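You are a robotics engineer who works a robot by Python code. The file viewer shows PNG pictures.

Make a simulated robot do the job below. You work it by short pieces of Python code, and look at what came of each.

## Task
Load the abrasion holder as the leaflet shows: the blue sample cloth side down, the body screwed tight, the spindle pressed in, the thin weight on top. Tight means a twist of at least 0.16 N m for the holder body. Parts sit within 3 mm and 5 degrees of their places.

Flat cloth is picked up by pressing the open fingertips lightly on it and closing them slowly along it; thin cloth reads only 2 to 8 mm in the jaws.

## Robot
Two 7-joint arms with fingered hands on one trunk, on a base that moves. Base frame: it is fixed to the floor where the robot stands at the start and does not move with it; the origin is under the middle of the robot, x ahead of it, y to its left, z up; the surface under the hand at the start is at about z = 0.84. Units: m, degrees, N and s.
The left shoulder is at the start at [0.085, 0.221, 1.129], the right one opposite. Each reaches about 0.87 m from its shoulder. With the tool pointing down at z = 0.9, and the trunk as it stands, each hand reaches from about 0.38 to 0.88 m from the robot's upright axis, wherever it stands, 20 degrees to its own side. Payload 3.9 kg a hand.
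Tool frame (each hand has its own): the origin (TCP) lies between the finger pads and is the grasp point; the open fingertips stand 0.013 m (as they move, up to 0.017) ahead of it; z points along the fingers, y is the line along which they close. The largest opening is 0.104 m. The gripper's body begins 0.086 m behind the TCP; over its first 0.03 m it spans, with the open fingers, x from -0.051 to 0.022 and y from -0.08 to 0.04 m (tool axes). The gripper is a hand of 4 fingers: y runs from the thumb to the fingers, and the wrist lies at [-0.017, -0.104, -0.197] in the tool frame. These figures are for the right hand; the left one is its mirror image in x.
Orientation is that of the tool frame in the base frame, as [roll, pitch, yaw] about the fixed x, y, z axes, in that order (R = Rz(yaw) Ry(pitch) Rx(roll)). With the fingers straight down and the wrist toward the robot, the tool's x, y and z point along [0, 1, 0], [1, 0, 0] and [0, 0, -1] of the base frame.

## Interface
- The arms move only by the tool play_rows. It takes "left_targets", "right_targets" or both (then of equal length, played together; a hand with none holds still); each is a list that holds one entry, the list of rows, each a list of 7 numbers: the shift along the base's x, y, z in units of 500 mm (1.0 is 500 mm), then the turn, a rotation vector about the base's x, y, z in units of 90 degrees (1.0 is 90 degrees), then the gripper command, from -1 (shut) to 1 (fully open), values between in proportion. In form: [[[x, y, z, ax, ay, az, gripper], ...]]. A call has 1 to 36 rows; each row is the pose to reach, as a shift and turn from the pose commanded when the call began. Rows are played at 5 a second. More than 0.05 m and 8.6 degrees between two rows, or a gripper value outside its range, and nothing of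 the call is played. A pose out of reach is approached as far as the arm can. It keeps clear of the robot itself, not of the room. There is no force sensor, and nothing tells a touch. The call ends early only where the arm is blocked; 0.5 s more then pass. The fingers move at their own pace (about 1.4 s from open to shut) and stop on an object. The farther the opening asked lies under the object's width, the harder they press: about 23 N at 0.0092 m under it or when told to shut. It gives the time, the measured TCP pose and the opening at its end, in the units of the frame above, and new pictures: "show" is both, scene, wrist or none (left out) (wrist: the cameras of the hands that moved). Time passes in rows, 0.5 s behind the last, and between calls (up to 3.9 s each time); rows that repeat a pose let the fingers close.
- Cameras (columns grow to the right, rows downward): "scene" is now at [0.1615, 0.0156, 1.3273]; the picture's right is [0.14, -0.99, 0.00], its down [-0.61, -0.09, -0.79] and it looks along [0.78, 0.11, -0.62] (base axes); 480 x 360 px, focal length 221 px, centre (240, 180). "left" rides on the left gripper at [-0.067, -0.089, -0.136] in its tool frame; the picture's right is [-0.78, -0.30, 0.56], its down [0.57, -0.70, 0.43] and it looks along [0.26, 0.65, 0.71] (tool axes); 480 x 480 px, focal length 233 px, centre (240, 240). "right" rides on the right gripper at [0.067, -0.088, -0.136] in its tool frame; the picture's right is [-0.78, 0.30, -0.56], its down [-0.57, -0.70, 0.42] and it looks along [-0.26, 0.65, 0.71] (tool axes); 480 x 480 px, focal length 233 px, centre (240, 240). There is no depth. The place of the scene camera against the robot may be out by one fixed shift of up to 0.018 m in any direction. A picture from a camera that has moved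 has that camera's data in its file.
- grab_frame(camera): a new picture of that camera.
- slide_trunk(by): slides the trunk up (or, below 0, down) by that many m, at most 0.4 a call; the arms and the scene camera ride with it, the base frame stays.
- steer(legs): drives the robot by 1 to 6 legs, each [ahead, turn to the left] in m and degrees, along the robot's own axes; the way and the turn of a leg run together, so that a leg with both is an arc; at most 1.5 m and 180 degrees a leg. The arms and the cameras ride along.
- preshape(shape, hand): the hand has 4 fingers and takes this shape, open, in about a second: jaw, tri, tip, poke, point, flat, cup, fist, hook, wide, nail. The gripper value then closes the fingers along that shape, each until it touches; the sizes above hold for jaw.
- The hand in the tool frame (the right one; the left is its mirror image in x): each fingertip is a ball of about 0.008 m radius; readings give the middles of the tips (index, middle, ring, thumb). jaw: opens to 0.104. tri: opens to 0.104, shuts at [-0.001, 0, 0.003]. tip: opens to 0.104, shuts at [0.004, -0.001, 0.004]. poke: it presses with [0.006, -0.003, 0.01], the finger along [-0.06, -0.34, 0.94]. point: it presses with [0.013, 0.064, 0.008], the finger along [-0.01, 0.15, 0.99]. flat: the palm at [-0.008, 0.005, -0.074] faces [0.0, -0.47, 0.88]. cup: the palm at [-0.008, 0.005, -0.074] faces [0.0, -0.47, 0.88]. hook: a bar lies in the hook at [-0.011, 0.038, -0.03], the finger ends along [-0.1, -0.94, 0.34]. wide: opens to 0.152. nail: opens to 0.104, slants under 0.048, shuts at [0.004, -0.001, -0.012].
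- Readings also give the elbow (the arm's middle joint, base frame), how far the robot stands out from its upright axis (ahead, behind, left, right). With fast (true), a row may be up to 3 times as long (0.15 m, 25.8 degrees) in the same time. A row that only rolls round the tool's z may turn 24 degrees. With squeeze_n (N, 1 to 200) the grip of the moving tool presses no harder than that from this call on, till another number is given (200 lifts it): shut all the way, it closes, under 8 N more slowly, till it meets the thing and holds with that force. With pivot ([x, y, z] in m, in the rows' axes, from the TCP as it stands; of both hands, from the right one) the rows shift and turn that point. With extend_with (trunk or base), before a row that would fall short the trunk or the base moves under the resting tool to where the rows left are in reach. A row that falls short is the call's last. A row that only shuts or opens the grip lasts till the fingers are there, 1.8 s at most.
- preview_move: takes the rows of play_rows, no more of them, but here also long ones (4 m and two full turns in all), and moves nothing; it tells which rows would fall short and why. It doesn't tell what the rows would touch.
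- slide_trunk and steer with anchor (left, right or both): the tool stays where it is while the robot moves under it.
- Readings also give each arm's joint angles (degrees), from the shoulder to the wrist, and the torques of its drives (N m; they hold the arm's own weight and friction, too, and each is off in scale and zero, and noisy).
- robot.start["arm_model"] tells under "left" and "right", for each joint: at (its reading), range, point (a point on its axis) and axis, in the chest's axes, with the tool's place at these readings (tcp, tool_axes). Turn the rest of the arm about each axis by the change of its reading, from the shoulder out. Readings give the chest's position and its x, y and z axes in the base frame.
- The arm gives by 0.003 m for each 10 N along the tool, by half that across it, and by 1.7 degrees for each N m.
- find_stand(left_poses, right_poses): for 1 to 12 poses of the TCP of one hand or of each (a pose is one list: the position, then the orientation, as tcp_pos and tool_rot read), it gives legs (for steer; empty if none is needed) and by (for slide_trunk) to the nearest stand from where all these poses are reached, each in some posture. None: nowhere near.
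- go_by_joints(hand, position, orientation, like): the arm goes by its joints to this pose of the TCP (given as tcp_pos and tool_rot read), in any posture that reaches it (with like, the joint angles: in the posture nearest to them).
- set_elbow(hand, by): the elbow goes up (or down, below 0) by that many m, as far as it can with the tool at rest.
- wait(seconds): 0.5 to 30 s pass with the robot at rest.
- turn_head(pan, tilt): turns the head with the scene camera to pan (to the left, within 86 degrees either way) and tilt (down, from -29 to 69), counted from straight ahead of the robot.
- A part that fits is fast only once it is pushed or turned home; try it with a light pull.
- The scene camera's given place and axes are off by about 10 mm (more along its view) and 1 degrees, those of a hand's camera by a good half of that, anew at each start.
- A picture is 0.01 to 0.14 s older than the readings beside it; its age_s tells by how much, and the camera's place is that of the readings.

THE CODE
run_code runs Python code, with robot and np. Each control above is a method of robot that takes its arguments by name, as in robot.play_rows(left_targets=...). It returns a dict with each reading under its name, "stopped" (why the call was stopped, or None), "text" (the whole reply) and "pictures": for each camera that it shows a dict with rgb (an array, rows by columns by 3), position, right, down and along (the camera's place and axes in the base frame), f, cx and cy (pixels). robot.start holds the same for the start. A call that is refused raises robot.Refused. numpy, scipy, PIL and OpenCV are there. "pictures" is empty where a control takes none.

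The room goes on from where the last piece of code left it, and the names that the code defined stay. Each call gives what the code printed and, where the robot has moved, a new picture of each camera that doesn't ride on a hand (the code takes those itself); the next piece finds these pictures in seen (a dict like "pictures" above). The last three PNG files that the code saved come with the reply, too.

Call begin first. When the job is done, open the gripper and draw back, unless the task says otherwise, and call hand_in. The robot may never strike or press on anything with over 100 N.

Request:
begin()

```text
The code runs in /workdir/runs/start0.
time_s: 0.0
left_tcp_pos: [0.551, 0.2541, 1.1216]
left_tool_rot: [-179.8, 0.1, 90.1]
left_opening: 0.1033
left_shape: jaw
left_fingertips: [[-0.0121, 0.0585, 0.0031], [0.011, 0.06, 0.0035], [0.0343, 0.0602, 0.0012], [-0.0004, -0.0601, 0.0]]
left_joint angles: [47.7, 56.3, -7.7, 120.8, 58.9, -110.6, 43.5]
left_joint torques: [15.11, 6.2, 6.5, 2.28, -0.87, 0.4, 0.01]
left_elbow: [0.2742, 0.4304, 1.0586]
right_tcp_pos: [0.541, -0.2738, 1.1392]
right_tool_rot: [179.9, 0.0, 90.0]
right_opening: 0.1035
right_shape: jaw
right_fingertips: [[0.0123, 0.0587, 0.0035], [-0.0107, 0.0598, 0.0047], [-0.0342, 0.0587, -0.0001], [-0.0001, -0.0602, 0.0015]]
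right_joint angles: [62.2, 87.1, -27.1, 100.3, -95.4, 87.1, -150.8]
right_joint torques: [16.16, 6.47, 8.46, -2.26, 0.45, -0.84, -0.04]
right_elbow: [0.1989, -0.482, 1.185]
trunk travel left (down, up): [-0.575, 0.365]
robot x, y, heading: [-0.0011, -0.002, 0.2]
stands out: [0.628, 0.235, 0.511, 0.551]
chest position: [0.0007, 0.0008, 1.123]
chest axes: [[1.0, 0.0, -0.0002], [0.0, 1.0, 0.0], [0.0002, 0.0, 1.0]]
head pan, tilt: [8.1, 38.0]
at 0 s; pictures: scene
```

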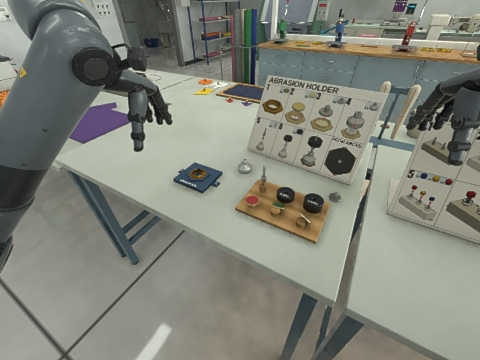

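```python
from PIL import Image
import numpy as np, cv2
print(robot.start.keys())
print(robot.start['pictures'].keys())
def save(p,name,scale=2,crop=None):
    im=Image.fromarray(p['rgb'] if isinstance(p,dict) else p)
    if crop: im=im.crop(crop)
    im=im.resize((int(im.width*scale),int(im.height*scale)),Image.LANCZOS)
    im.save(name)
p=robot.start['pictures']['scene']
print({k:v for k,v in p.items() if k!='rgb'})
save(p,'a.png',4,(160,60,400,260))
L=robot.grab_frame(camera='left'); R=robot.grab_frame(camera='right')
print(L.keys())
save(L['pictures']['left'],'l.png');save(R['pictures']['right'],'r.png')
print(robot.start['arm_model'])
```

```text
dict_keys(['stopped', 'text', 'time_s', 'left_tcp_pos', 'left_tool_rot', 'left_opening', 'left_shape', 'left_fingertips', 'left_joint angles', 'left_joint torques', 'left_elbow', 'right_tcp_pos', 'right_tool_rot', 'right_opening', 'right_shape', 'right_fingertips', 'right_joint angles', 'right_joint torques', 'right_elbow', 'trunk travel left (down, up)', 'robot x, y, heading', 'stands out', 'chest position', 'chest axes', 'head pan, tilt', 'pictures', 'arm_model'])
dict_keys(['scene', 'right', 'left'])
{'position': array([0.1615, 0.0156, 1.3273]), 'right': array([ 0.1403, -0.9901,  0.    ]), 'down': array([-0.6092, -0.0863, -0.7883]), 'along': array([ 0.7805,  0.1106, -0.6153]), 'f': 221.3, 'cx': 240.0, 'cy': 180.0, 'age_s': 0.038}
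dict_keys(['stopped', 'text', 'taken', 'pictures'])
{'left': {'at': [47.75, 56.26, -7.68, 120.75, 58.91, -110.56, 43.5], 'range': [[-66.0, 170.0], [-23.0, 147.0], [-147.0, 147.0], [2.0, 144.0], [-164.0, 164.0], [-115.0, 115.0], [-172.0, 172.0]], 'point': [[0.0698, 0.1536, 0.0001], [0.085, 0.2211, 0.0065], [0.1349, 0.2867, -0.0206], [0.2729, 0.4309, -0.0655], [0.3349, 0.3755, 0.0111], [0.4458, 0.271, 0.1963], [0.4788, 0.271, 0.1523]], 'axis': [[0.0001, -0.9553, -0.2955], [0.6723, -0.2187, 0.7073], [-0.5747, -0.7564, 0.3124], [0.3727, -0.5817, -0.723], [-0.3323, 0.6438, -0.6893], [-0.5495, -0.7261, -0.4133], [-0.601, -0.0001, 0.7992]], 'slides': [False, False, False, False, False, False, False], 'tcp': [0.5501, 0.2542, -0.0003], 'tool_axes': [[-0.0009, 1.0, -0.0006], [1.0, 0.0009, -0.001], [-0.001, -0.0006, -1.0]]}, 'right': {'at': [62.16, 87.06, -27.14, 100.3, -95.43, 87.07, -150.8], 'range': [[-66.0, 170.0], [-23.0, 147.0], [-147.0, 147.0], [2.0, 144.0], [-164.0, 164.0], [-115.0, 115.0], [-172.0, 172.0]], 'point': [[0.0698, -0.1535, 0.0001], [0.088, -0.2198, 0.0105], [0.1144, -0.3017, 0.0213], [0.1996, -0.4833, 0.0617], [0.2921, -0.4561, 0.1209], [0.4366, -0.2894, 0.215], [0.4696, -0.2894, 0.1711]], 'axis': [[-0.0001, -0.9553, 0.2955], [-0.4668, -0.2613, -0.8448], [0.3043, -0.9445, 0.124], [-0.526, -0.0581, 0.8485], [0.7269, 0.4872, 0.484], [-0.3897, 0.873, -0.2934], [0.6018, 0.0003, -0.7987]], 'slides': [False, False, False, False, False, False, False], 'tcp': [0.541, -0.2726, 0.0184], 'tool_axes': [[-0.0001, 1.0, 0.0002], [1.0, 0.0001, 0.0], [0.0, 0.0002, -1.0]]}}
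at 0 s; pictures: a.png, l.png, r.png
```

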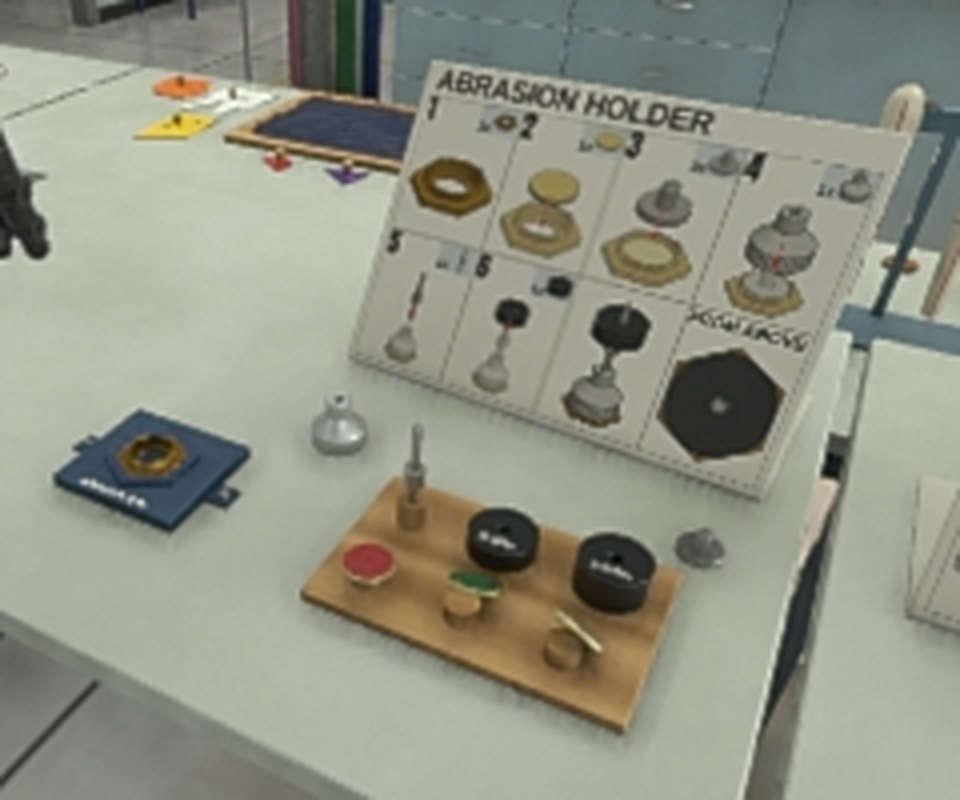

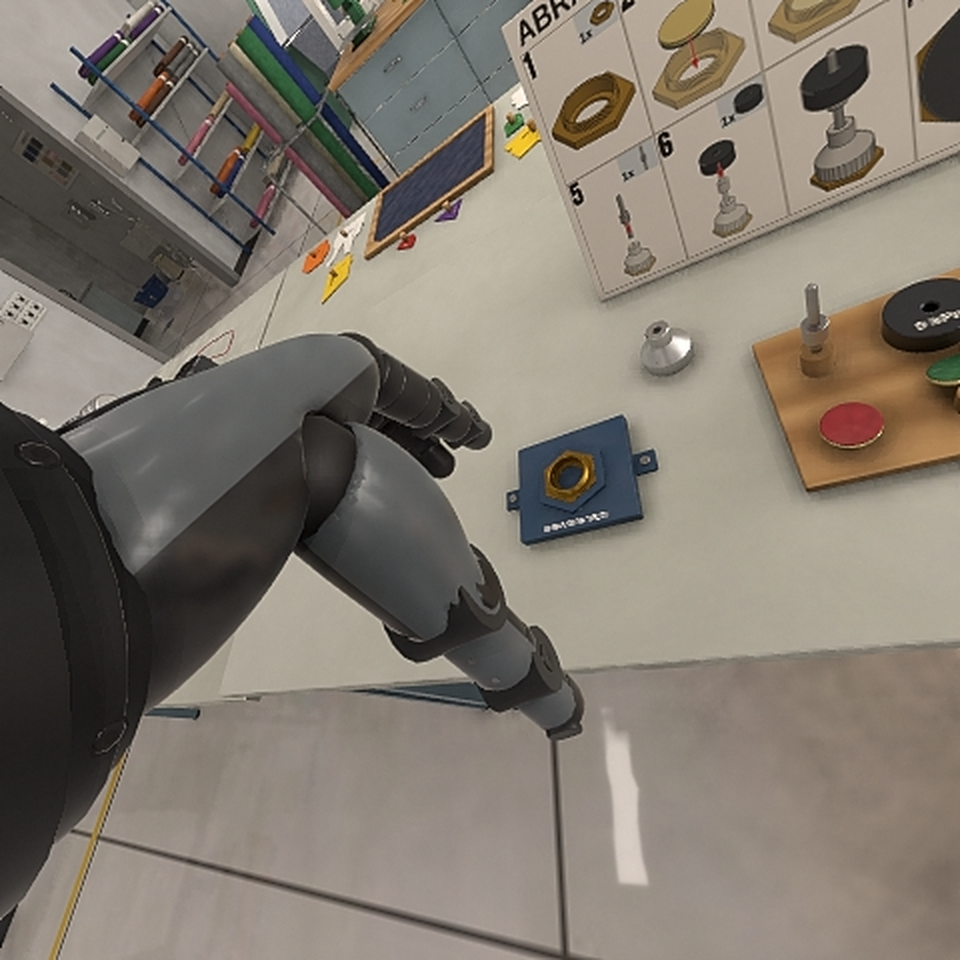

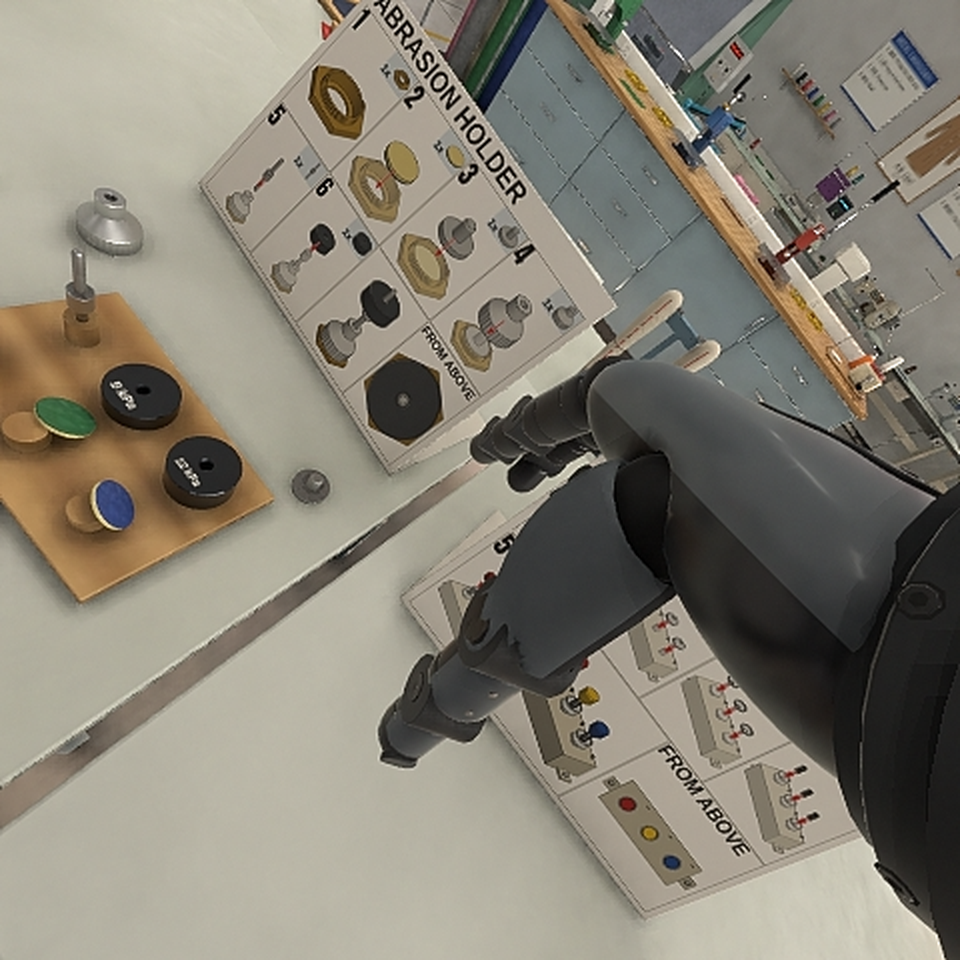

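```python
from scipy.spatial.transform import Rotation as Rot
def ray(p,u,v):
    d=p['along']+p['right']*(u-p['cx'])/p['f']+p['down']*(v-p['cy'])/p['f']
    return np.array(p['position']),d/np.linalg.norm(d)
def hit(p,u,v,z):
    o,d=ray(p,u,v); return o+d*(z-o[2])/d[2]
def proj(p,X):
    d=np.array(X)-p['position']; a=d@p['along']
    return np.array([p['cx']+p['f']*(d@p['right'])/a,p['cy']+p['f']*(d@p['down'])/a])
def tri(obs):
    A=np.zeros((3,3));b=np.zeros(3)
    for p,u,v in obs:
        o,d=ray(p,u,v);M=np.eye(3)-np.outer(d,d);A+=M;b+=M@o
    X=np.linalg.solve(A,b)
    return X,[np.round(proj(p,X)-[u,v],1) for p,u,v in obs]
np.set_printoptions(precision=4,suppress=True,linewidth=160)
S0=robot.start['pictures']['scene'];L0=L['pictures']['left'];R0=R['pictures']['right']
im=Image.fromarray(R0['rgb']).resize((1920,1920),Image.LANCZOS).crop((300,0,1300,1000)).rotate(52,Image.BICUBIC);im.save('a.png')
save(R0,'b.png',5,(0,80,200,310))
save(L0,'c.png',5,(240,130,480,290))
print('body top',tri([(S0,160+338/4,60+398/4),(L0,659/2,327/2),(R0,108/2,196/2)]))
print('spindle top',tri([(S0,160+418/4,60+426/4),(L0,811/2,286/2),(R0,79/2,252/2)]))
print('9kpa',tri([(S0,160+505/4,60+528/4),(L0,930/2,306/2),(R0,143/2,390/2)]))
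print('12kpa',tri([(S0,160+617/4,60+557/4),(R0,206/2,464/2)]))
print('blue',tri([(S0,160+579/4,60+632/4),(R0,112/2,504/2)]))
print('insert',tri([(S0,160+700/4,60+546/4),(R0,310/2,486/2)]))
print('ring',tri([(S0,160+152/4,60+454/4),(L0,570/2,473/2)]))
print('red',tri([(S0,160+369/4,60+563/4),(L0,852/2,424/2)]))
print('leaflet BL',tri([(S0,160+349/4,60+357/4),(L0,603/2,300/2),(R0,198/2,187/2)]))
print('leaflet BR',tri([(S0,160+760/4,60+499/4),(R0,391/2,473/2)]))
print('leaflet TR',tri([(S0,160+910/4,60+135/4),(R0,615/2,309/2)]))
```

```text
body top (array([0.8035, 0.0891, 0.9065]), [array([0.5, 1.6]), array([-0.1, -0.5]), array([-0.4, -3.2])])
spindle top (array([0.6956, 0.0188, 0.9586]), [array([0.2, 1.5]), array([ 0.9, -0.5]), array([ 0.3, -3.4])])
9kpa (array([ 0.672 , -0.0504,  0.8886]), [array([-0.4,  1.6]), array([ 2.4, -1.1]), array([ 1.1, -3. ])])
12kpa (array([ 0.6349, -0.1271,  0.9065]), [array([0.8, 0.9]), array([-0.4, -2. ])])
blue (array([ 0.5791, -0.0989,  0.8883]), [array([0.5, 0.5]), array([-0.3, -1.2])])
insert (array([ 0.6828, -0.1983,  0.8823]), [array([1. , 0.9]), array([-0.4, -1.9])])
ring (array([0.7314, 0.2367, 0.8909]), [array([ 0.3, -0.2]), array([-0.2,  0.6])])
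red (array([0.6279, 0.0462, 0.8874]), [array([-0.1,  0.1]), array([ 0.1, -0.1])])
leaflet BL (array([0.9367, 0.0956, 0.8669]), [array([0. , 2.1]), array([ 0.1, -1.4]), array([ 0. , -3.2])])
leaflet BR (array([ 0.7472, -0.2558,  0.8825]), [array([0.8, 0.7]), array([-0.3, -1.5])])
leaflet TR (array([ 0.8478, -0.3101,  1.1282]), [array([1.5, 3.4]), array([ 1.6, -6.5])])
at 0 s; pictures: a.png, b.png, c.png
```

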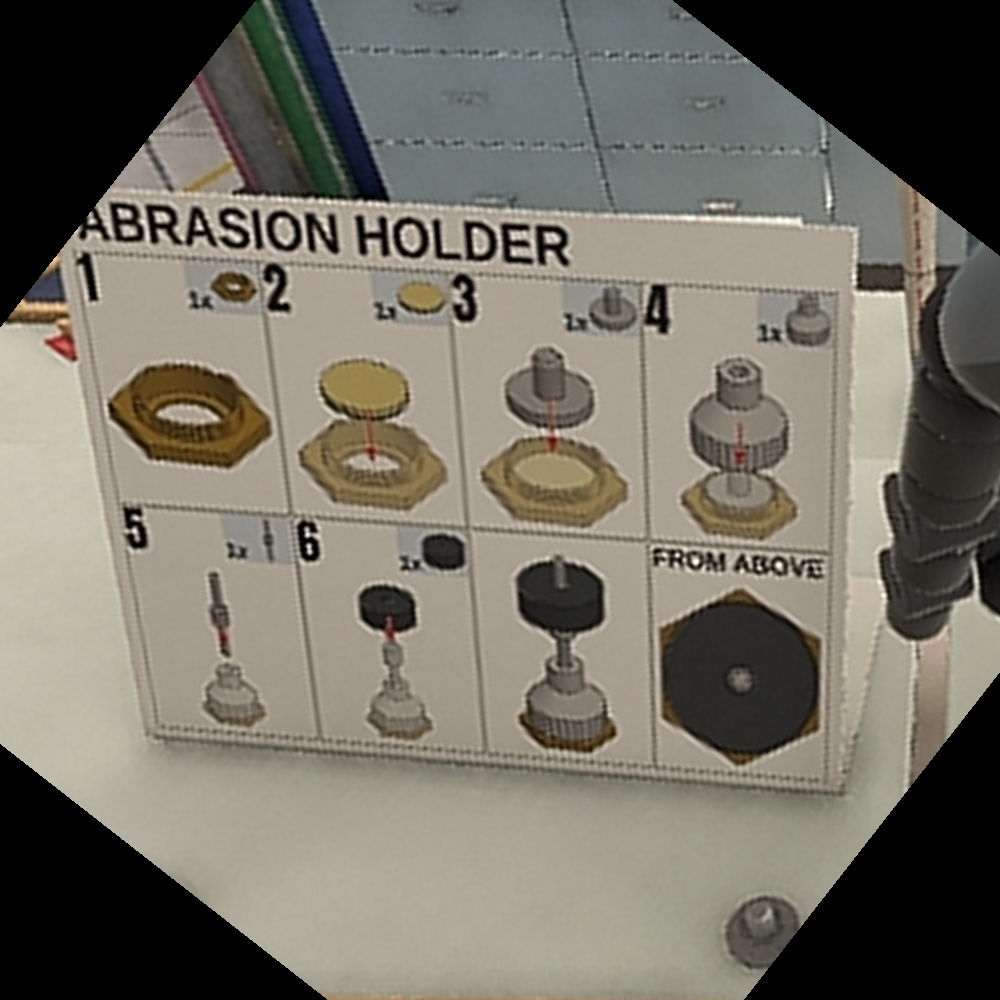

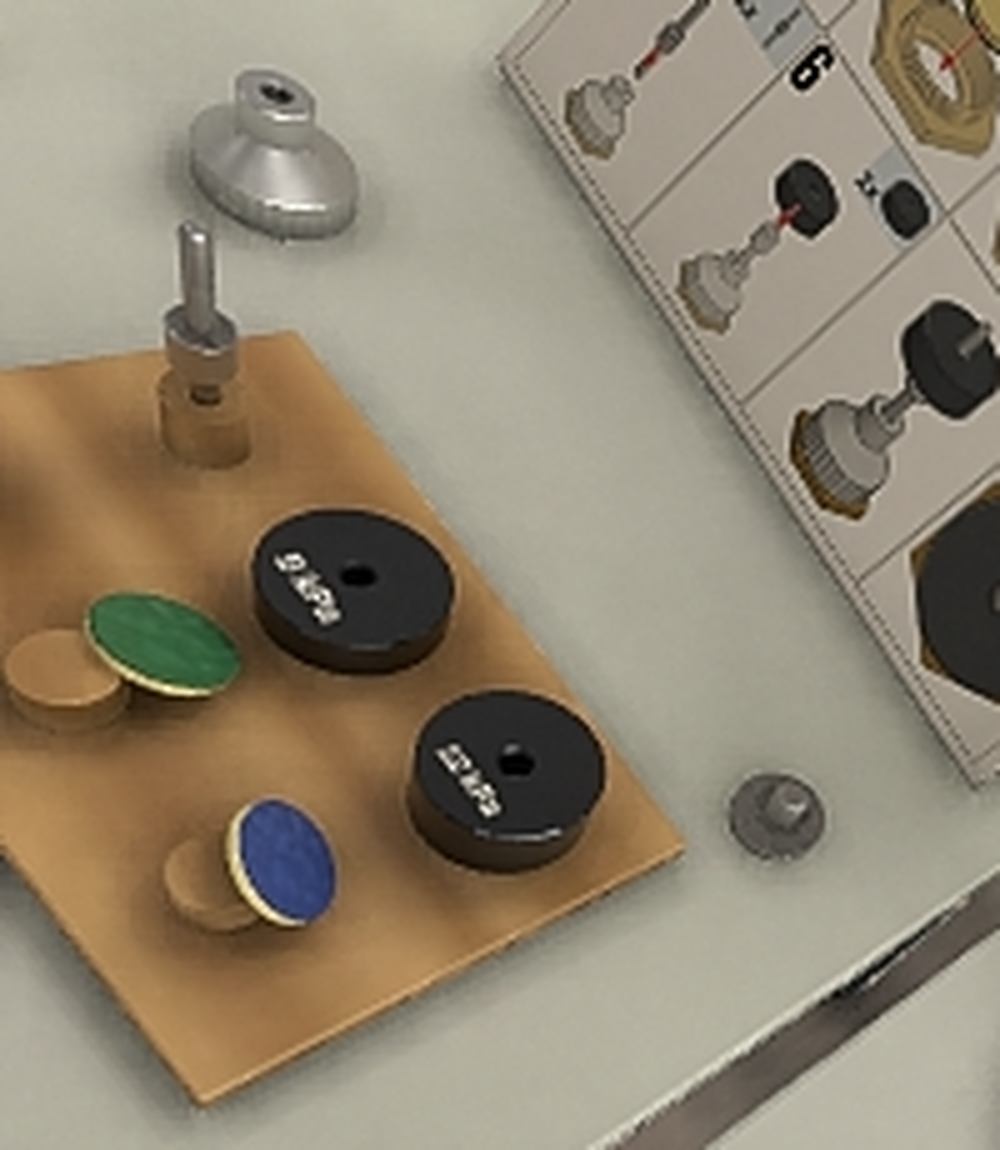

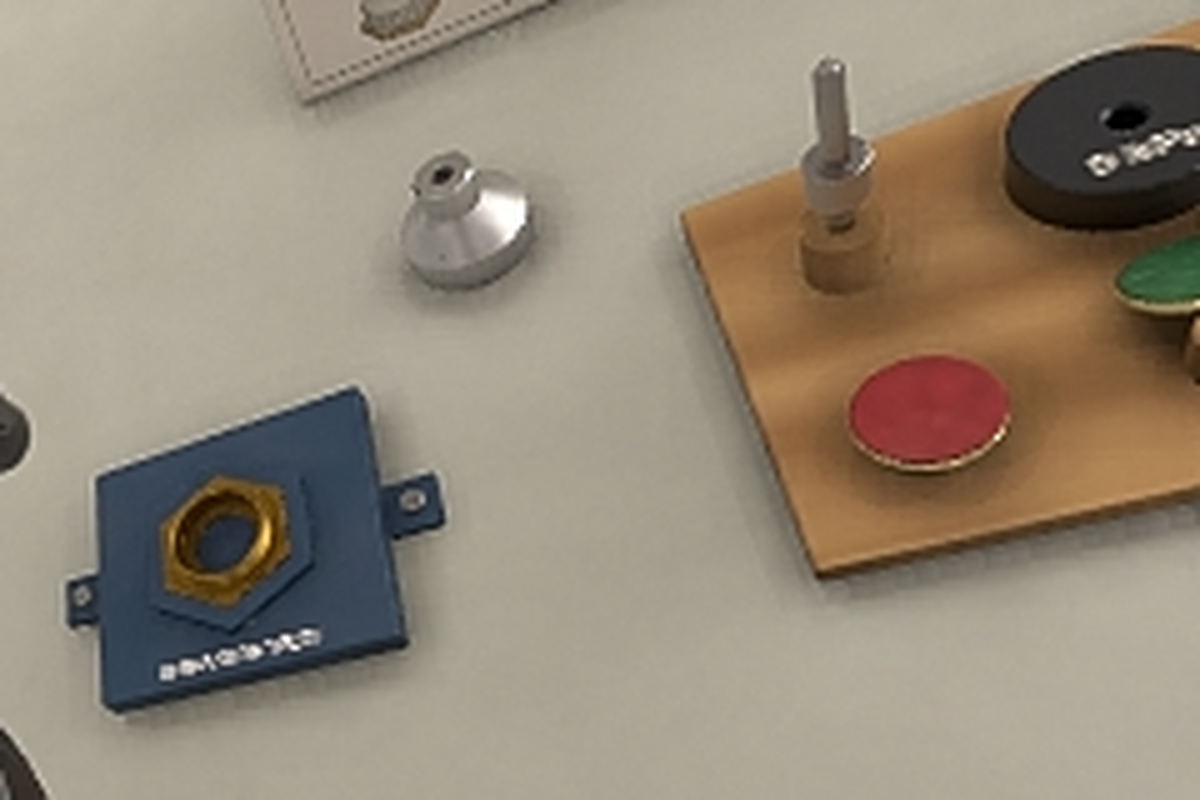

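```python
for z in (0.84,0.86):
    print(z,hit(S0,55,157,z),hit(S0,335,302,z),hit(S0,200,234,z))
    print(hit(L0,150/2,706/2,z),hit(L0,950/2,642/2,z), hit(L0,603/2,300/2,z),hit(R0,198/2,187/2,z),hit(S0,160+349/4,60+357/4,z))
print(L0['position'],L0['right'],L0['down'],L0['along'],L0['f'])
print(L['text'],L['taken'])
r=robot.turn_head(pan=0,tilt=65)
save(r['pictures']['scene'],'a.png')
print(r['text'])
```

```text
0.84 [0.8253 0.881  0.84  ] [ 0.3958 -0.1524  0.84  ] [0.5274 0.1776 0.84  ]
[0.8724 1.0553 0.84  ] [0.493  0.0942 0.84  ] [0.9654 0.0918 0.84  ] [0.9591 0.1085 0.84  ] [0.9995 0.1025 0.84  ]
0.86 [0.798  0.8455 0.86  ] [ 0.3862 -0.1455  0.86  ] [0.5124 0.171  0.86  ]
[0.8527 1.0137 0.86  ] [0.4915 0.0986 0.86  ] [0.9413 0.0964 0.86  ] [0.936  0.0942 0.86  ] [0.9651 0.0989 0.86  ]
[0.4618 0.1874 1.2575] [-0.2954 -0.7761 -0.5571] [-0.7021  0.5718 -0.4243] [ 0.6478  0.2658 -0.7139] 233.2
taken 
time_s: 1.3
left_tcp_pos: [0.5509, 0.2541, 1.1216]
left_tool_rot: [-179.8, 0.1, 90.1]
left_opening: 0.1033
left_shape: jaw
left_fingertips: [[-0.0121, 0.0585, 0.0031], [0.011, 0.06, 0.0035], [0.0343, 0.0602, 0.0012], [-0.0004, -0.0601, 0.0]]
left_joint angles: [47.7, 56.3, -7.7, 120.8, 58.9, -110.6, 43.5]
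left_joint torques: [14.85, 6.21, 6.72, 2.21, -0.86, 0.46, -0.02]
left_elbow: [0.2742, 0.4304, 1.0586]
right_tcp_pos: [0.541, -0.2738, 1.1391]
right_tool_rot: [179.9, 0.0, 90.0]
right_opening: 0.1035
right_shape: jaw
right_fingertips: [[0.0123, 0.0587, 0.0035], [-0.0107, 0.0598, 0.0047], [-0.0342, 0.0587, -0.0001], [-0.0001, -0.0602, 0.0015]]
right_joint angles: [62.2, 87.1, -27.1, 100.3, -95.4, 87.1, -150.8]
right_joint torques: [16.2, 6.65, 8.57, -2.18, 0.48, -0.83, -0.03]
right_elbow: [0.1989, -0.482, 1.185]
trunk travel left (down, up): [-0.575, 0.365]
robot x, y, heading: [-0.0011, -0.002, 0.2]
stands out: [0.628, 0.235, 0.511, 0.551]
chest position: [0.0007, 0.0008, 1.123]
chest axes: [[1.0, 0.0, -0.0002], [0.0, 1.0, 0.0], [0.0002, 0.0, 1.0]]
head pan, tilt: [0.0, 64.9]
at 1 s; pictures: scene, a.png
```

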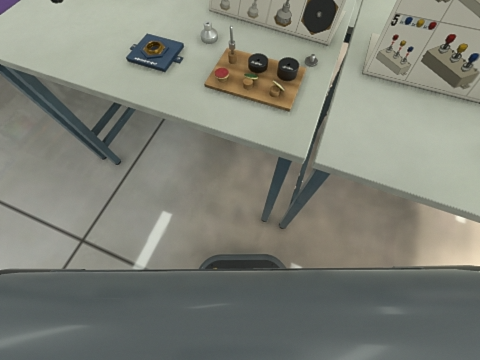

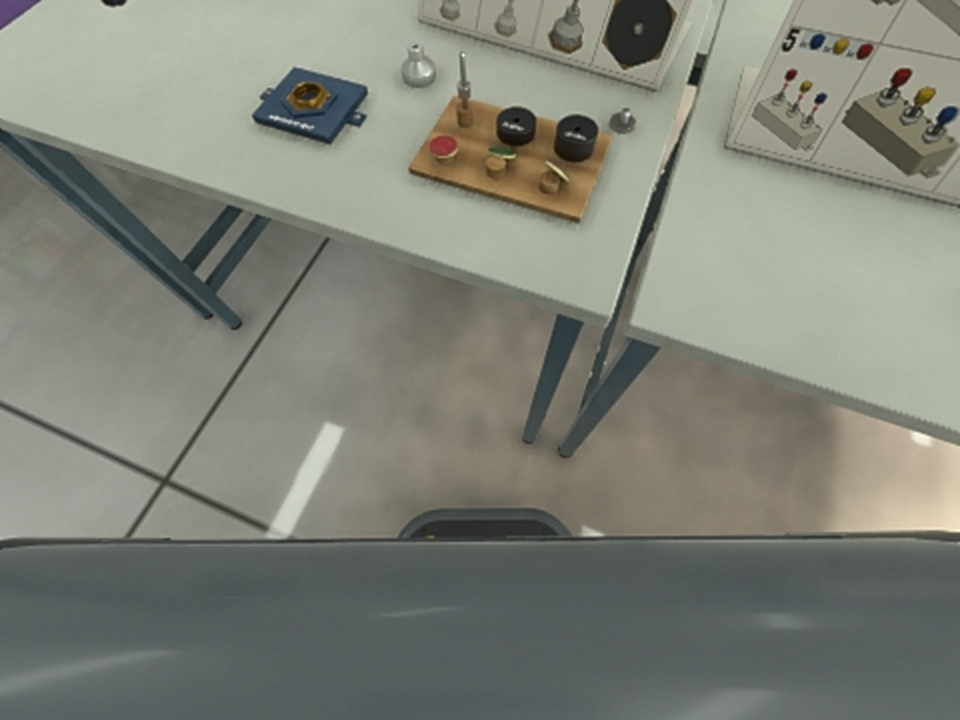

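```python
r=robot.turn_head(pan=65,tilt=45)
save(r['pictures']['scene'],'a.png')
r=robot.turn_head(pan=-65,tilt=40)
save(r['pictures']['scene'],'b.png')
r=robot.turn_head(pan=0,tilt=45)
```

```text
at 7 s; pictures: scene, a.png, b.png
```

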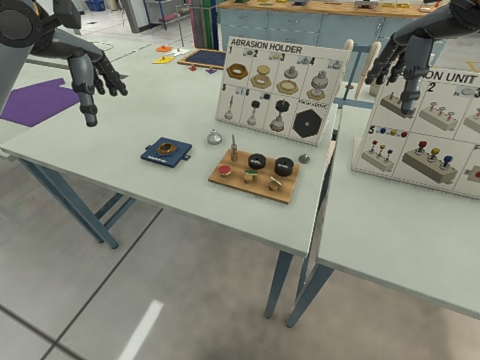

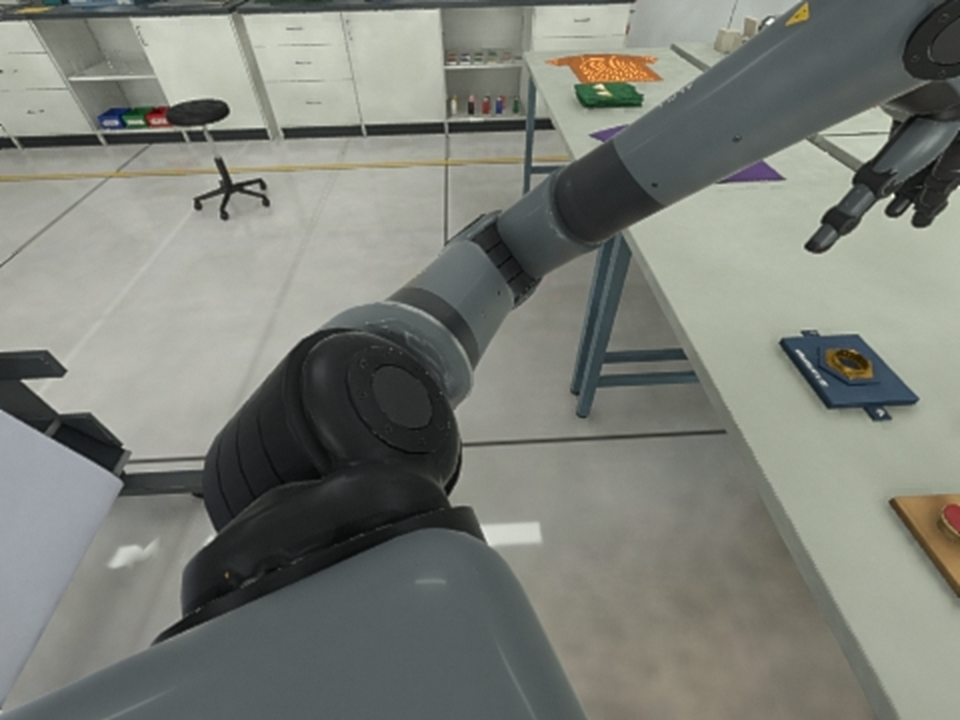

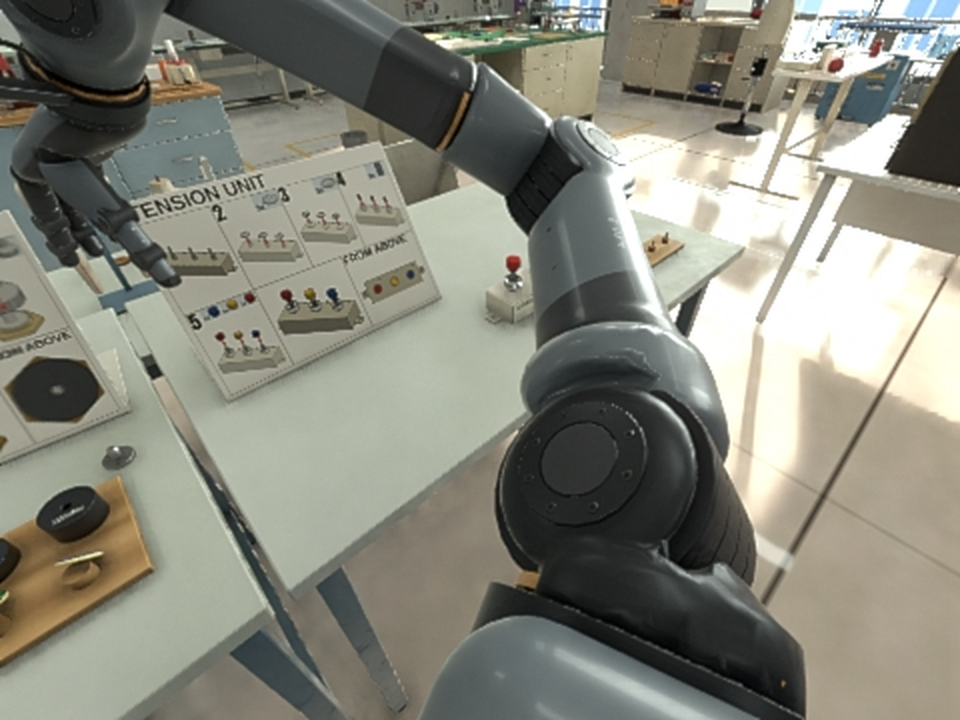

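```python
r=robot.turn_head(pan=86,tilt=35);p1=r['pictures']['scene']
save(p1,'a.png')
r=robot.turn_head(pan=86,tilt=0);p2=r['pictures']['scene']
save(p2,'b.png')
r=robot.turn_head(pan=0,tilt=45)
print(p1['position'])
```

```text
[0.0586 0.1148 1.3333]
at 13 s; pictures: scene, a.png, b.png
```

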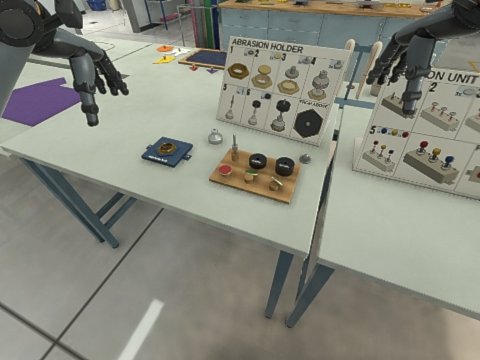

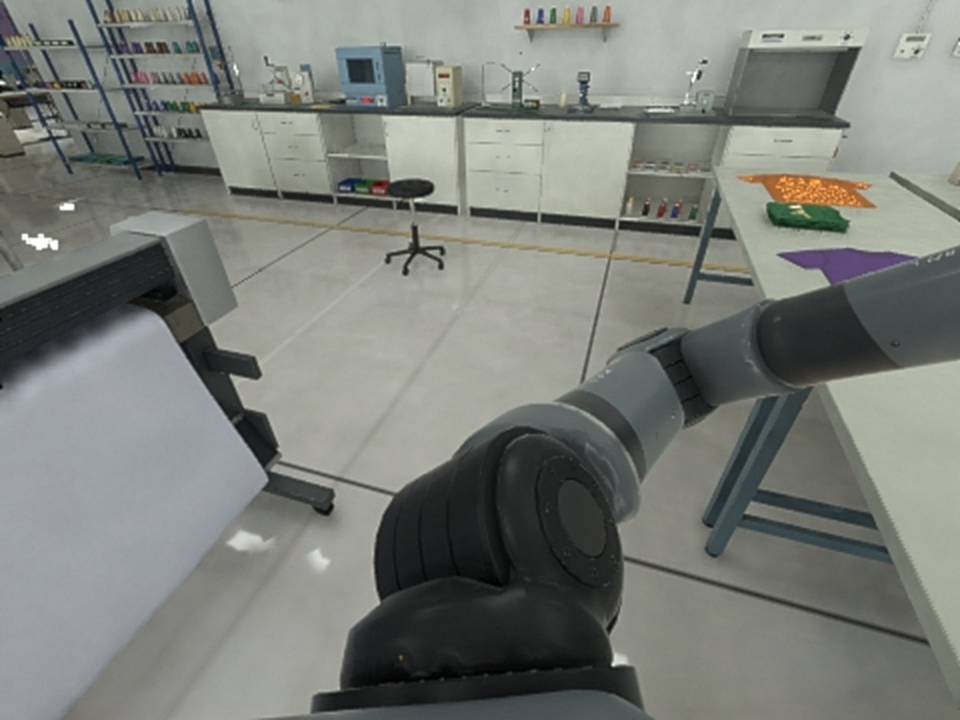

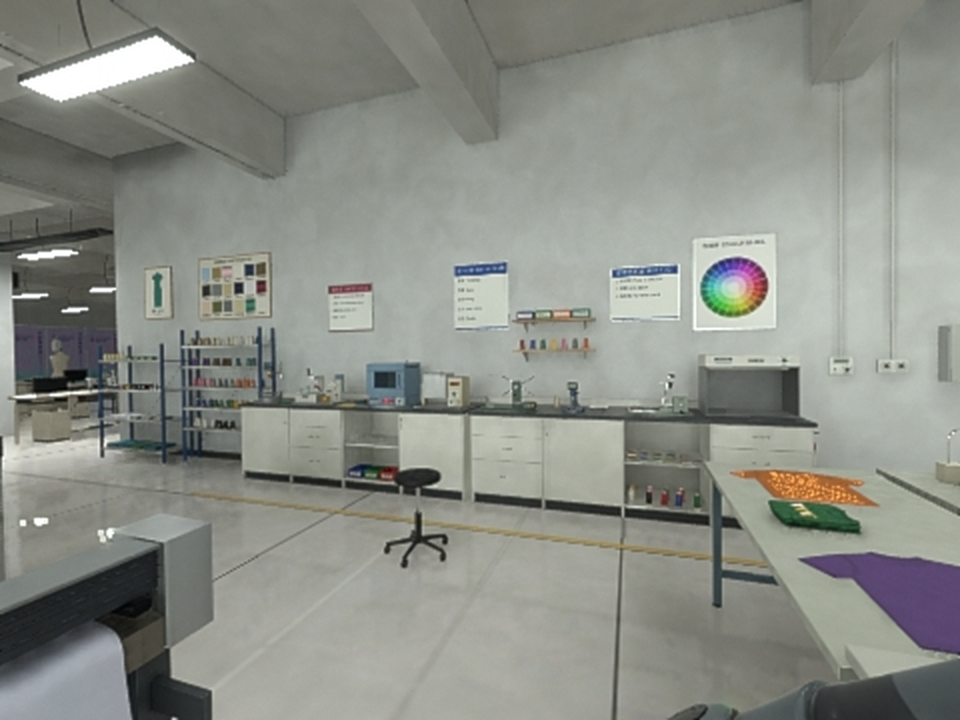

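```python
th=np.radians(-22.6);U=np.array([np.cos(th),np.sin(th),0]);V=np.array([-np.sin(th),np.cos(th),0])
for (u,v,z) in [(325,512,0),(265,485,0.25),(60,718,0.25),(205,218,1.0),(260,372,0.6),(712,556,0),(710,524,0)]:
    X=hit(p1,u/2,v/2,z);print(X,X@U,X@V)
```

```text
[-0.4158  1.1249 -0.    ] -0.8161777074925709 0.8787770040328191
[-0.5295  1.0469  0.25  ] -0.8911927513449829 0.76302105837442
[-0.7485  0.4875  0.25  ] -0.8783905227404002 0.16237436327238486
[-0.5299  1.2417  1.    ] -0.9663437269910183 0.9426797194008378
[-0.4803  1.1486  0.6   ] -0.8848195842265043 0.8758351824681772
[ 0.8622  0.8648 -0.    ] 0.46361432198054725 1.1297299170438877
[0.9143 0.9788 0.    ] 0.4678959511878287 1.2550321751283882
at 13 s; pictures: none, as the robot has not moved
```

```python
r=robot.steer(legs=[[0,63.5],[0.37,0],[0,-86.1]])
print(r['text'])
```

```text
time_s: 21.6
left_tcp_pos: [0.7806, 0.3479, 1.1229]
left_tool_rot: [-179.9, 0.0, 66.8]
left_opening: 0.1033
left_shape: jaw
left_fingertips: [[-0.0121, 0.0585, 0.0031], [0.011, 0.06, 0.0035], [0.0343, 0.0602, 0.0012], [-0.0004, -0.0601, 0.0]]
left_joint angles: [47.7, 56.3, -7.6, 120.7, 58.9, -110.6, 43.5]
left_joint torques: [14.49, 6.22, 6.34, 2.37, -0.87, 0.47, -0.02]
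left_elbow: [0.595, 0.6169, 1.0572]
right_tcp_pos: [0.5637, -0.1313, 1.1405]
right_tool_rot: [-179.9, 0.0, 66.7]
right_opening: 0.1035
right_shape: jaw
right_fingertips: [[0.0123, 0.0587, 0.0035], [-0.0107, 0.0598, 0.0047], [-0.0353, 0.0597, -0.0002], [-0.0001, -0.0602, 0.0015]]
right_joint angles: [62.2, 87.1, -27.1, 100.4, -95.4, 87.1, -150.7]
right_joint torques: [15.78, 6.74, 8.39, -2.24, 0.42, -0.85, -0.04]
right_elbow: [0.1662, -0.1903, 1.1859]
trunk travel left (down, up): [-0.575, 0.365]
robot x, y, heading: [0.1739, 0.3329, -23.3]
stands out: [0.628, 0.241, 0.512, 0.55]
chest position: [0.1751, 0.3317, 1.1228]
chest axes: [[0.9185, -0.3955, -0.0002], [0.3955, 0.9185, -0.0003], [0.0003, 0.0002, 1.0]]
head pan, tilt: [0.1, 45.0]
at 22 s; pictures: scene
```

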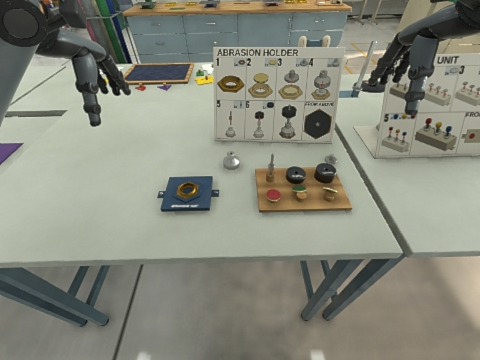

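```python
import pickle
HEAD=np.radians(-23.3); W0=np.array([0.175,0.332,0]); RW=Rot.from_euler('z',HEAD).as_matrix()
toW=lambda X: RW.T@(np.array(X)-W0)
toB=lambda X: RW@np.array(X)+W0
def Rx(a): return Rot.from_euler('x',a,degrees=True).as_matrix()
def Ry(a): return Rot.from_euler('y',a,degrees=True).as_matrix()
def Rz(a): return Rot.from_euler('z',a,degrees=True).as_matrix()
RD=np.array([[0,1,0],[1,0,0],[0,0,-1.]])
def meas(r,h):
    return toW(r[h+'_tcp_pos']), RW.T@Rot.from_euler('xyz',r[h+'_tool_rot'],degrees=True).as_matrix()
last=r
cmd={h:[*meas(r,h),1.0] for h in('left','right')}
def picW(p):
    q=dict(p);q['position']=toW(p['position'])
    for k in('right','down','along'):q[k]=RW.T@np.array(p[k])
    return q
def rows_for(h,wps):
    p0,R0_,g0=cmd[h];rows=[]
    for p,R_,g in wps:
        rows.append([*(RW@(np.array(p)-p0)/0.5),*(RW@Rot.from_matrix(R_@R0_.T).as_rotvec()/(np.pi/2)),g])
    return [[float(x) for x in r_] for r_ in rows]
def interp(a,b,step=0.03,ang=7,n=None):
    p0,R0_,g0=a;p1,R1_,g1=b
    rv=Rot.from_matrix(R1_@R0_.T).as_rotvec()
    if n is None: n=max(1,int(np.ceil(max(np.linalg.norm(p1-p0)/step,np.degrees(np.linalg.norm(rv))/ang)-1e-9)))
    return [(p0+(p1-p0)*i/n,Rot.from_rotvec(rv*i/n).as_matrix()@R0_,g1) for i in range(1,n+1)]
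def report(h,r=None):
    r=r or last
    p,R_=meas(r,h);e=np.degrees(Rot.from_matrix(R_@cmd[h][1].T).as_rotvec())
    print(h,'t',r['time_s'],'pos',p,'err mm',np.round((p-cmd[h][0])*1000,1),'deg',np.round(e,2),'open',r[h+'_opening'],'q',r[h+'_joint angles'],'STOP: '+str(r['stopped']) if r['stopped'] else '')
def play(h,wps,quiet=False,**kw):
    global last
    for i in range(0,len(wps),36):
        ch=wps[i:i+36]
        r=robot.play_rows(**{h+'_targets':[rows_for(h,ch)]},**kw);last=r
        cmd[h]=[np.array(ch[-1][0],float),ch[-1][1],ch[-1][2]]
        pm,Rm=meas(r,h)
        bad=r['stopped'] or np.linalg.norm(pm-cmd[h][0])>0.012
        if not quiet or bad: report(h)
        if bad:
            print(r['text'][:600]); cmd[h][0],cmd[h][1]=pm,Rm
            raise RuntimeError('stopped or short')
    return r
def tgt(h,p=None,R=None,g=None):
    return (cmd[h][0] if p is None else np.array(p,float),cmd[h][1] if R is None else R,cmd[h][2] if g is None else g)
def mv(h,p=None,R=None,g=None,step=0.03,ang=7,hold=0,**kw):
    w=interp(cmd[h],tgt(h,p,R,g),step,ang);w+= [w[-1]]*hold
    return play(h,w,**kw)
def rel(h,d,**kw): return mv(h,cmd[h][0]+np.array(d),**kw)
def prev(h,*poses):
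    rows=rows_for(h,[tgt(h,*x) for x in poses])
    r=robot.preview_move(**{h+'_targets':[rows]});print(r['text']);return r
shots=[]
def snap(c,name=None,scale=2):
    p=picW(robot.grab_frame(camera=c)['pictures'][c]);p['cam']=c
    if c!='scene':
        p['meas']=meas(last,c);p['cmd']=(cmd[c][0].copy(),cmd[c][1].copy());p['tips']=last[c+'_fingertips'];p['q']=last[c+'_joint angles']
    p['id']=len(shots);shots.append(p)
    if name: save(p,name,scale)
    print('shot',p['id'],c)
    return p
for n,X in dict(body=[0.8035,0.0891,0.9065],spindle=[0.6956,0.0188,0.9586],w9=[0.672,-0.0504,0.8886],blue=[0.5791,-0.0989,0.8883],insert=[0.6828,-0.1983,0.8823],ring=[0.7314,0.2367,0.8909],lBL=[0.9367,0.0956,0.8669],lBR=[0.7472,-0.2558,0.8825],lTR=[0.8478,-0.3101,1.1282]).items(): print(n,toW(X))
print(cmd)
snap('left');snap('right');snap('scene')
mv('right',[0.54,-0.29,1.03],RD)
mv('left',[0.55,0.17,1.02],RD)
snap('right','r.png');snap('left','l.png')
```

```text
body [0.6733 0.0255 0.9065]
spindle [ 0.602  -0.0817  0.9586]
w9 [ 0.6077 -0.1546  0.8886]
blue [ 0.5416 -0.2359  0.8883]
insert [ 0.6761 -0.2862  0.8823]
ring [0.5487 0.1326 0.8909]
lBL [0.7931 0.0842 0.8669]
lBR [ 0.758  -0.3135  0.8825]
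lTR [ 0.8719 -0.3236  1.1282]
{'left': [array([0.5499, 0.2541, 1.1229]), array([[-0.0017,  1.    , -0.0017],
       [ 1.    ,  0.0017, -0.    ],
       [ 0.    , -0.0017, -1.    ]]), 1.0], 'right': [array([ 0.5403, -0.2718,  1.1405]), array([[ 0.    ,  1.    , -0.0017],
       [ 1.    , -0.    ,  0.    ],
       [ 0.    , -0.0017, -1.    ]]), 1.0]}
shot 0 left
shot 1 right
shot 2 scene
right t 22.9 pos [ 0.5402 -0.2915  1.0309] err mm [ 0.2 -1.5  0.9] deg [-0.  -0.1 -0. ] open 0.1037 q [43.9, 94.6, -27.7, 108.2, -96.1, 68.6, -149.1] 
left t 24.2 pos [0.5501 0.1698 1.0187] err mm [ 0.1 -0.2 -1.3] deg [0.1 0.1 0.1] open 0.1033 q [44.9, 58.6, -28.6, 128.5, 50.9, -97.4, 59.1] 
shot 3 right
shot 4 left
at 24 s; pictures: scene, r.png, l.png
```

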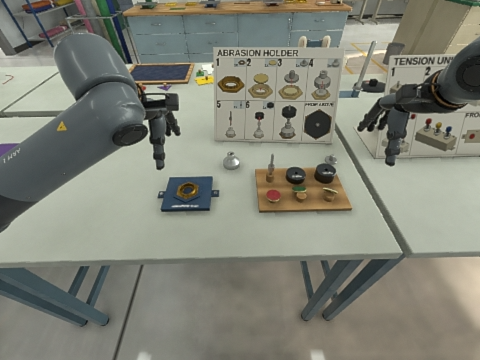

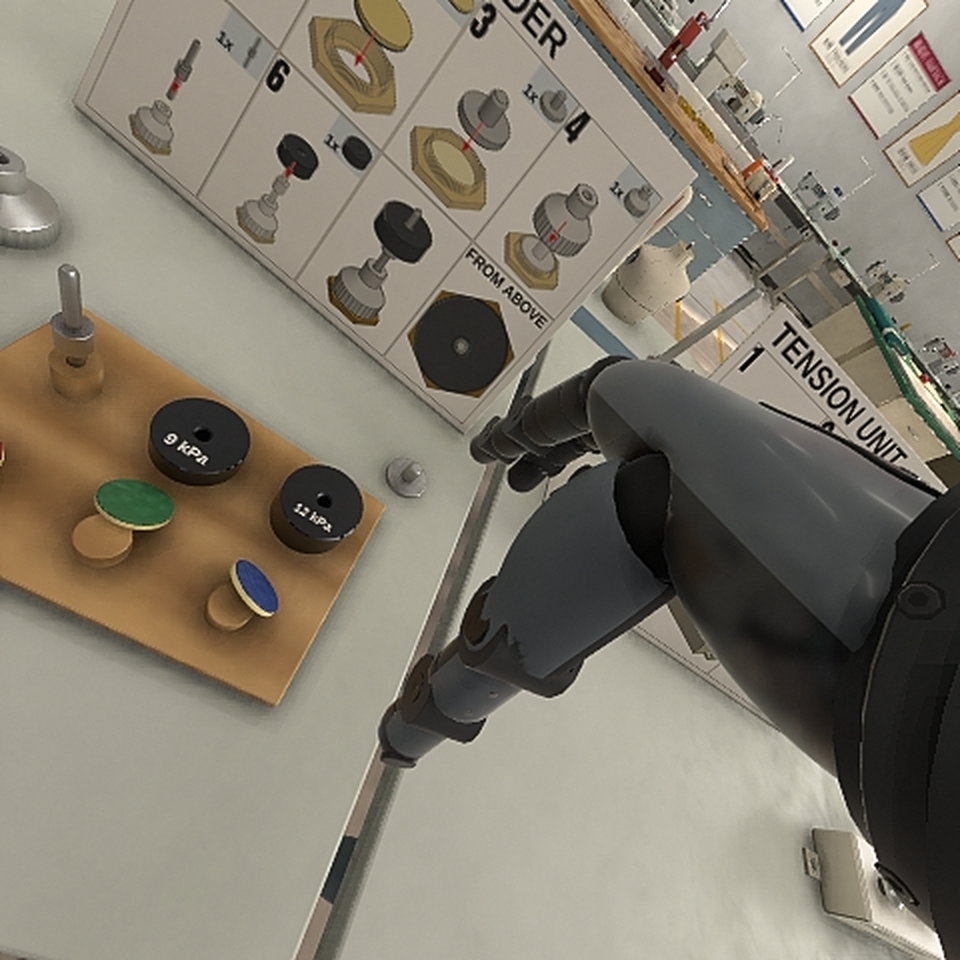

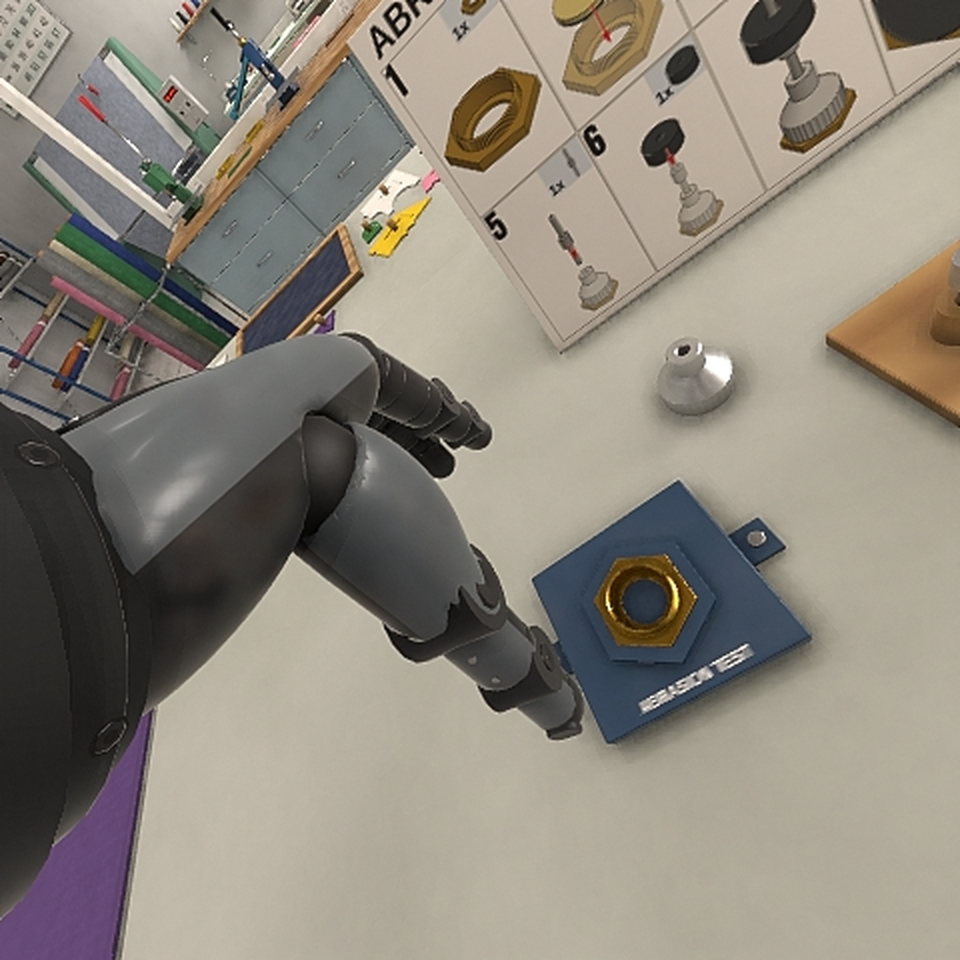

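```python
views=[([0.56,-0.20,1.01],Rz(0)@RD),
([0.60,-0.20,1.01],Rz(35)@Ry(15)@RD),
([0.57,-0.16,1.01],Rz(70)@RD),
([0.58,-0.22,1.01],Rz(-30)@Ry(10)@RD),
([0.55,-0.22,1.00],Rz(15)@Ry(-25)@RD)]
prev('right',*views)
for i,(p,R_) in enumerate(views):
    mv('right',p,R_);snap('right')
def sheet(ids,name,cols=3,scale=1):
    ims=[shots[i]['rgb'] for i in ids]
    ims=[cv2.resize(x,None,fx=scale,fy=scale,interpolation=cv2.INTER_CUBIC) for x in ims]
    while len(ims)%cols: ims.append(np.zeros_like(ims[0]))
    Image.fromarray(np.vstack([np.hstack(ims[i:i+cols]) for i in range(0,len(ims),cols)])).save(name)
sheet(range(5,10),'a.png')
```

```text
right hand would fall short: row 2, 3, 4 (row 2: joint 7 at its end (1 is at the shoulder); short by 0.012 m and 12.0 degrees; another posture of the arm reaches the last pose; with extend_with the robot looks for a place from which the rows are in reach)
right fingertips at the last pose, as now bent (base frame): [[0.649, -0.085, 1.022], [0.647, -0.108, 1.022], [0.641, -0.131, 1.025], [0.539, -0.081, 0.974]]
right t 25.5 pos [ 0.5615 -0.2009  1.0108] err mm [ 1.5 -0.9  0.8] deg [0.1 0.2 0. ] open 0.1037 q [56.3, 76.2, -35.9, 108.7, -111.1, 79.2, -136.7] 
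shot 5 right
right t 26.9 pos [ 0.589  -0.2018  1.0102] err mm [-11.   -1.8   0.2] deg [  1.52  -4.44 -10.06] open 0.1037 q [70.1, 72.6, -52.9, 89.4, -91.0, 75.0, -172.4] 
shot 6 right
right t 27.2 pos [ 0.5893 -0.2016  1.0102] err mm [ 19.3 -41.6   0.2] deg [ -8.48   6.71 -45.34] open 0.1037 q [70.0, 72.6, -52.9, 89.5, -91.1, 75.0, -172.3] 
time_s: 27.2
left_tcp_pos: [0.7469, 0.2698, 1.0198]
left_tool_rot: [-179.9, 0.0, 66.8]
left_opening: 0.1033
left_shape: jaw
left_fingertips: [[-0.0121, 0.0585, 0.0031], [0.011, 0.06, 0.0035], [0.0343, 0.0602, 0.0012], [-0.0004, -0.0601, 0.0]]
left_joint angles: [45.3, 59.2, -28.9, 128.6, 51.4, -96.9, 59.5]
left_joint torques: [14.07, 4.59, 8.03, 2.77, -1.16, 0.31, -0.04]
left_elbow: [0.5874, 0.6296, 1.0504]
right_tcp_pos: [0.6365, -0.0862, 1.0102]
right_tool_rot: [-169.5, 0.8, 91.3]
right_opening: 0.1037
right_shape: jaw
right_fingertips: [[0.0123, 0.0587, 0.0035], [-0.0107, 0.0598, 0.0047], [
Traceback (most recent call last):
  File "code9", line 9, in <module>
    mv('right',p,R_);snap('right')
    ~~^^^^^^^^^^^^^^
  File "code8", line 49, in mv
    return play(h,w,**kw)
  File "code8", line 43, in play
    raise RuntimeError('stopped or short')
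RuntimeError: stopped or short
at 27 s; pictures: scene
```

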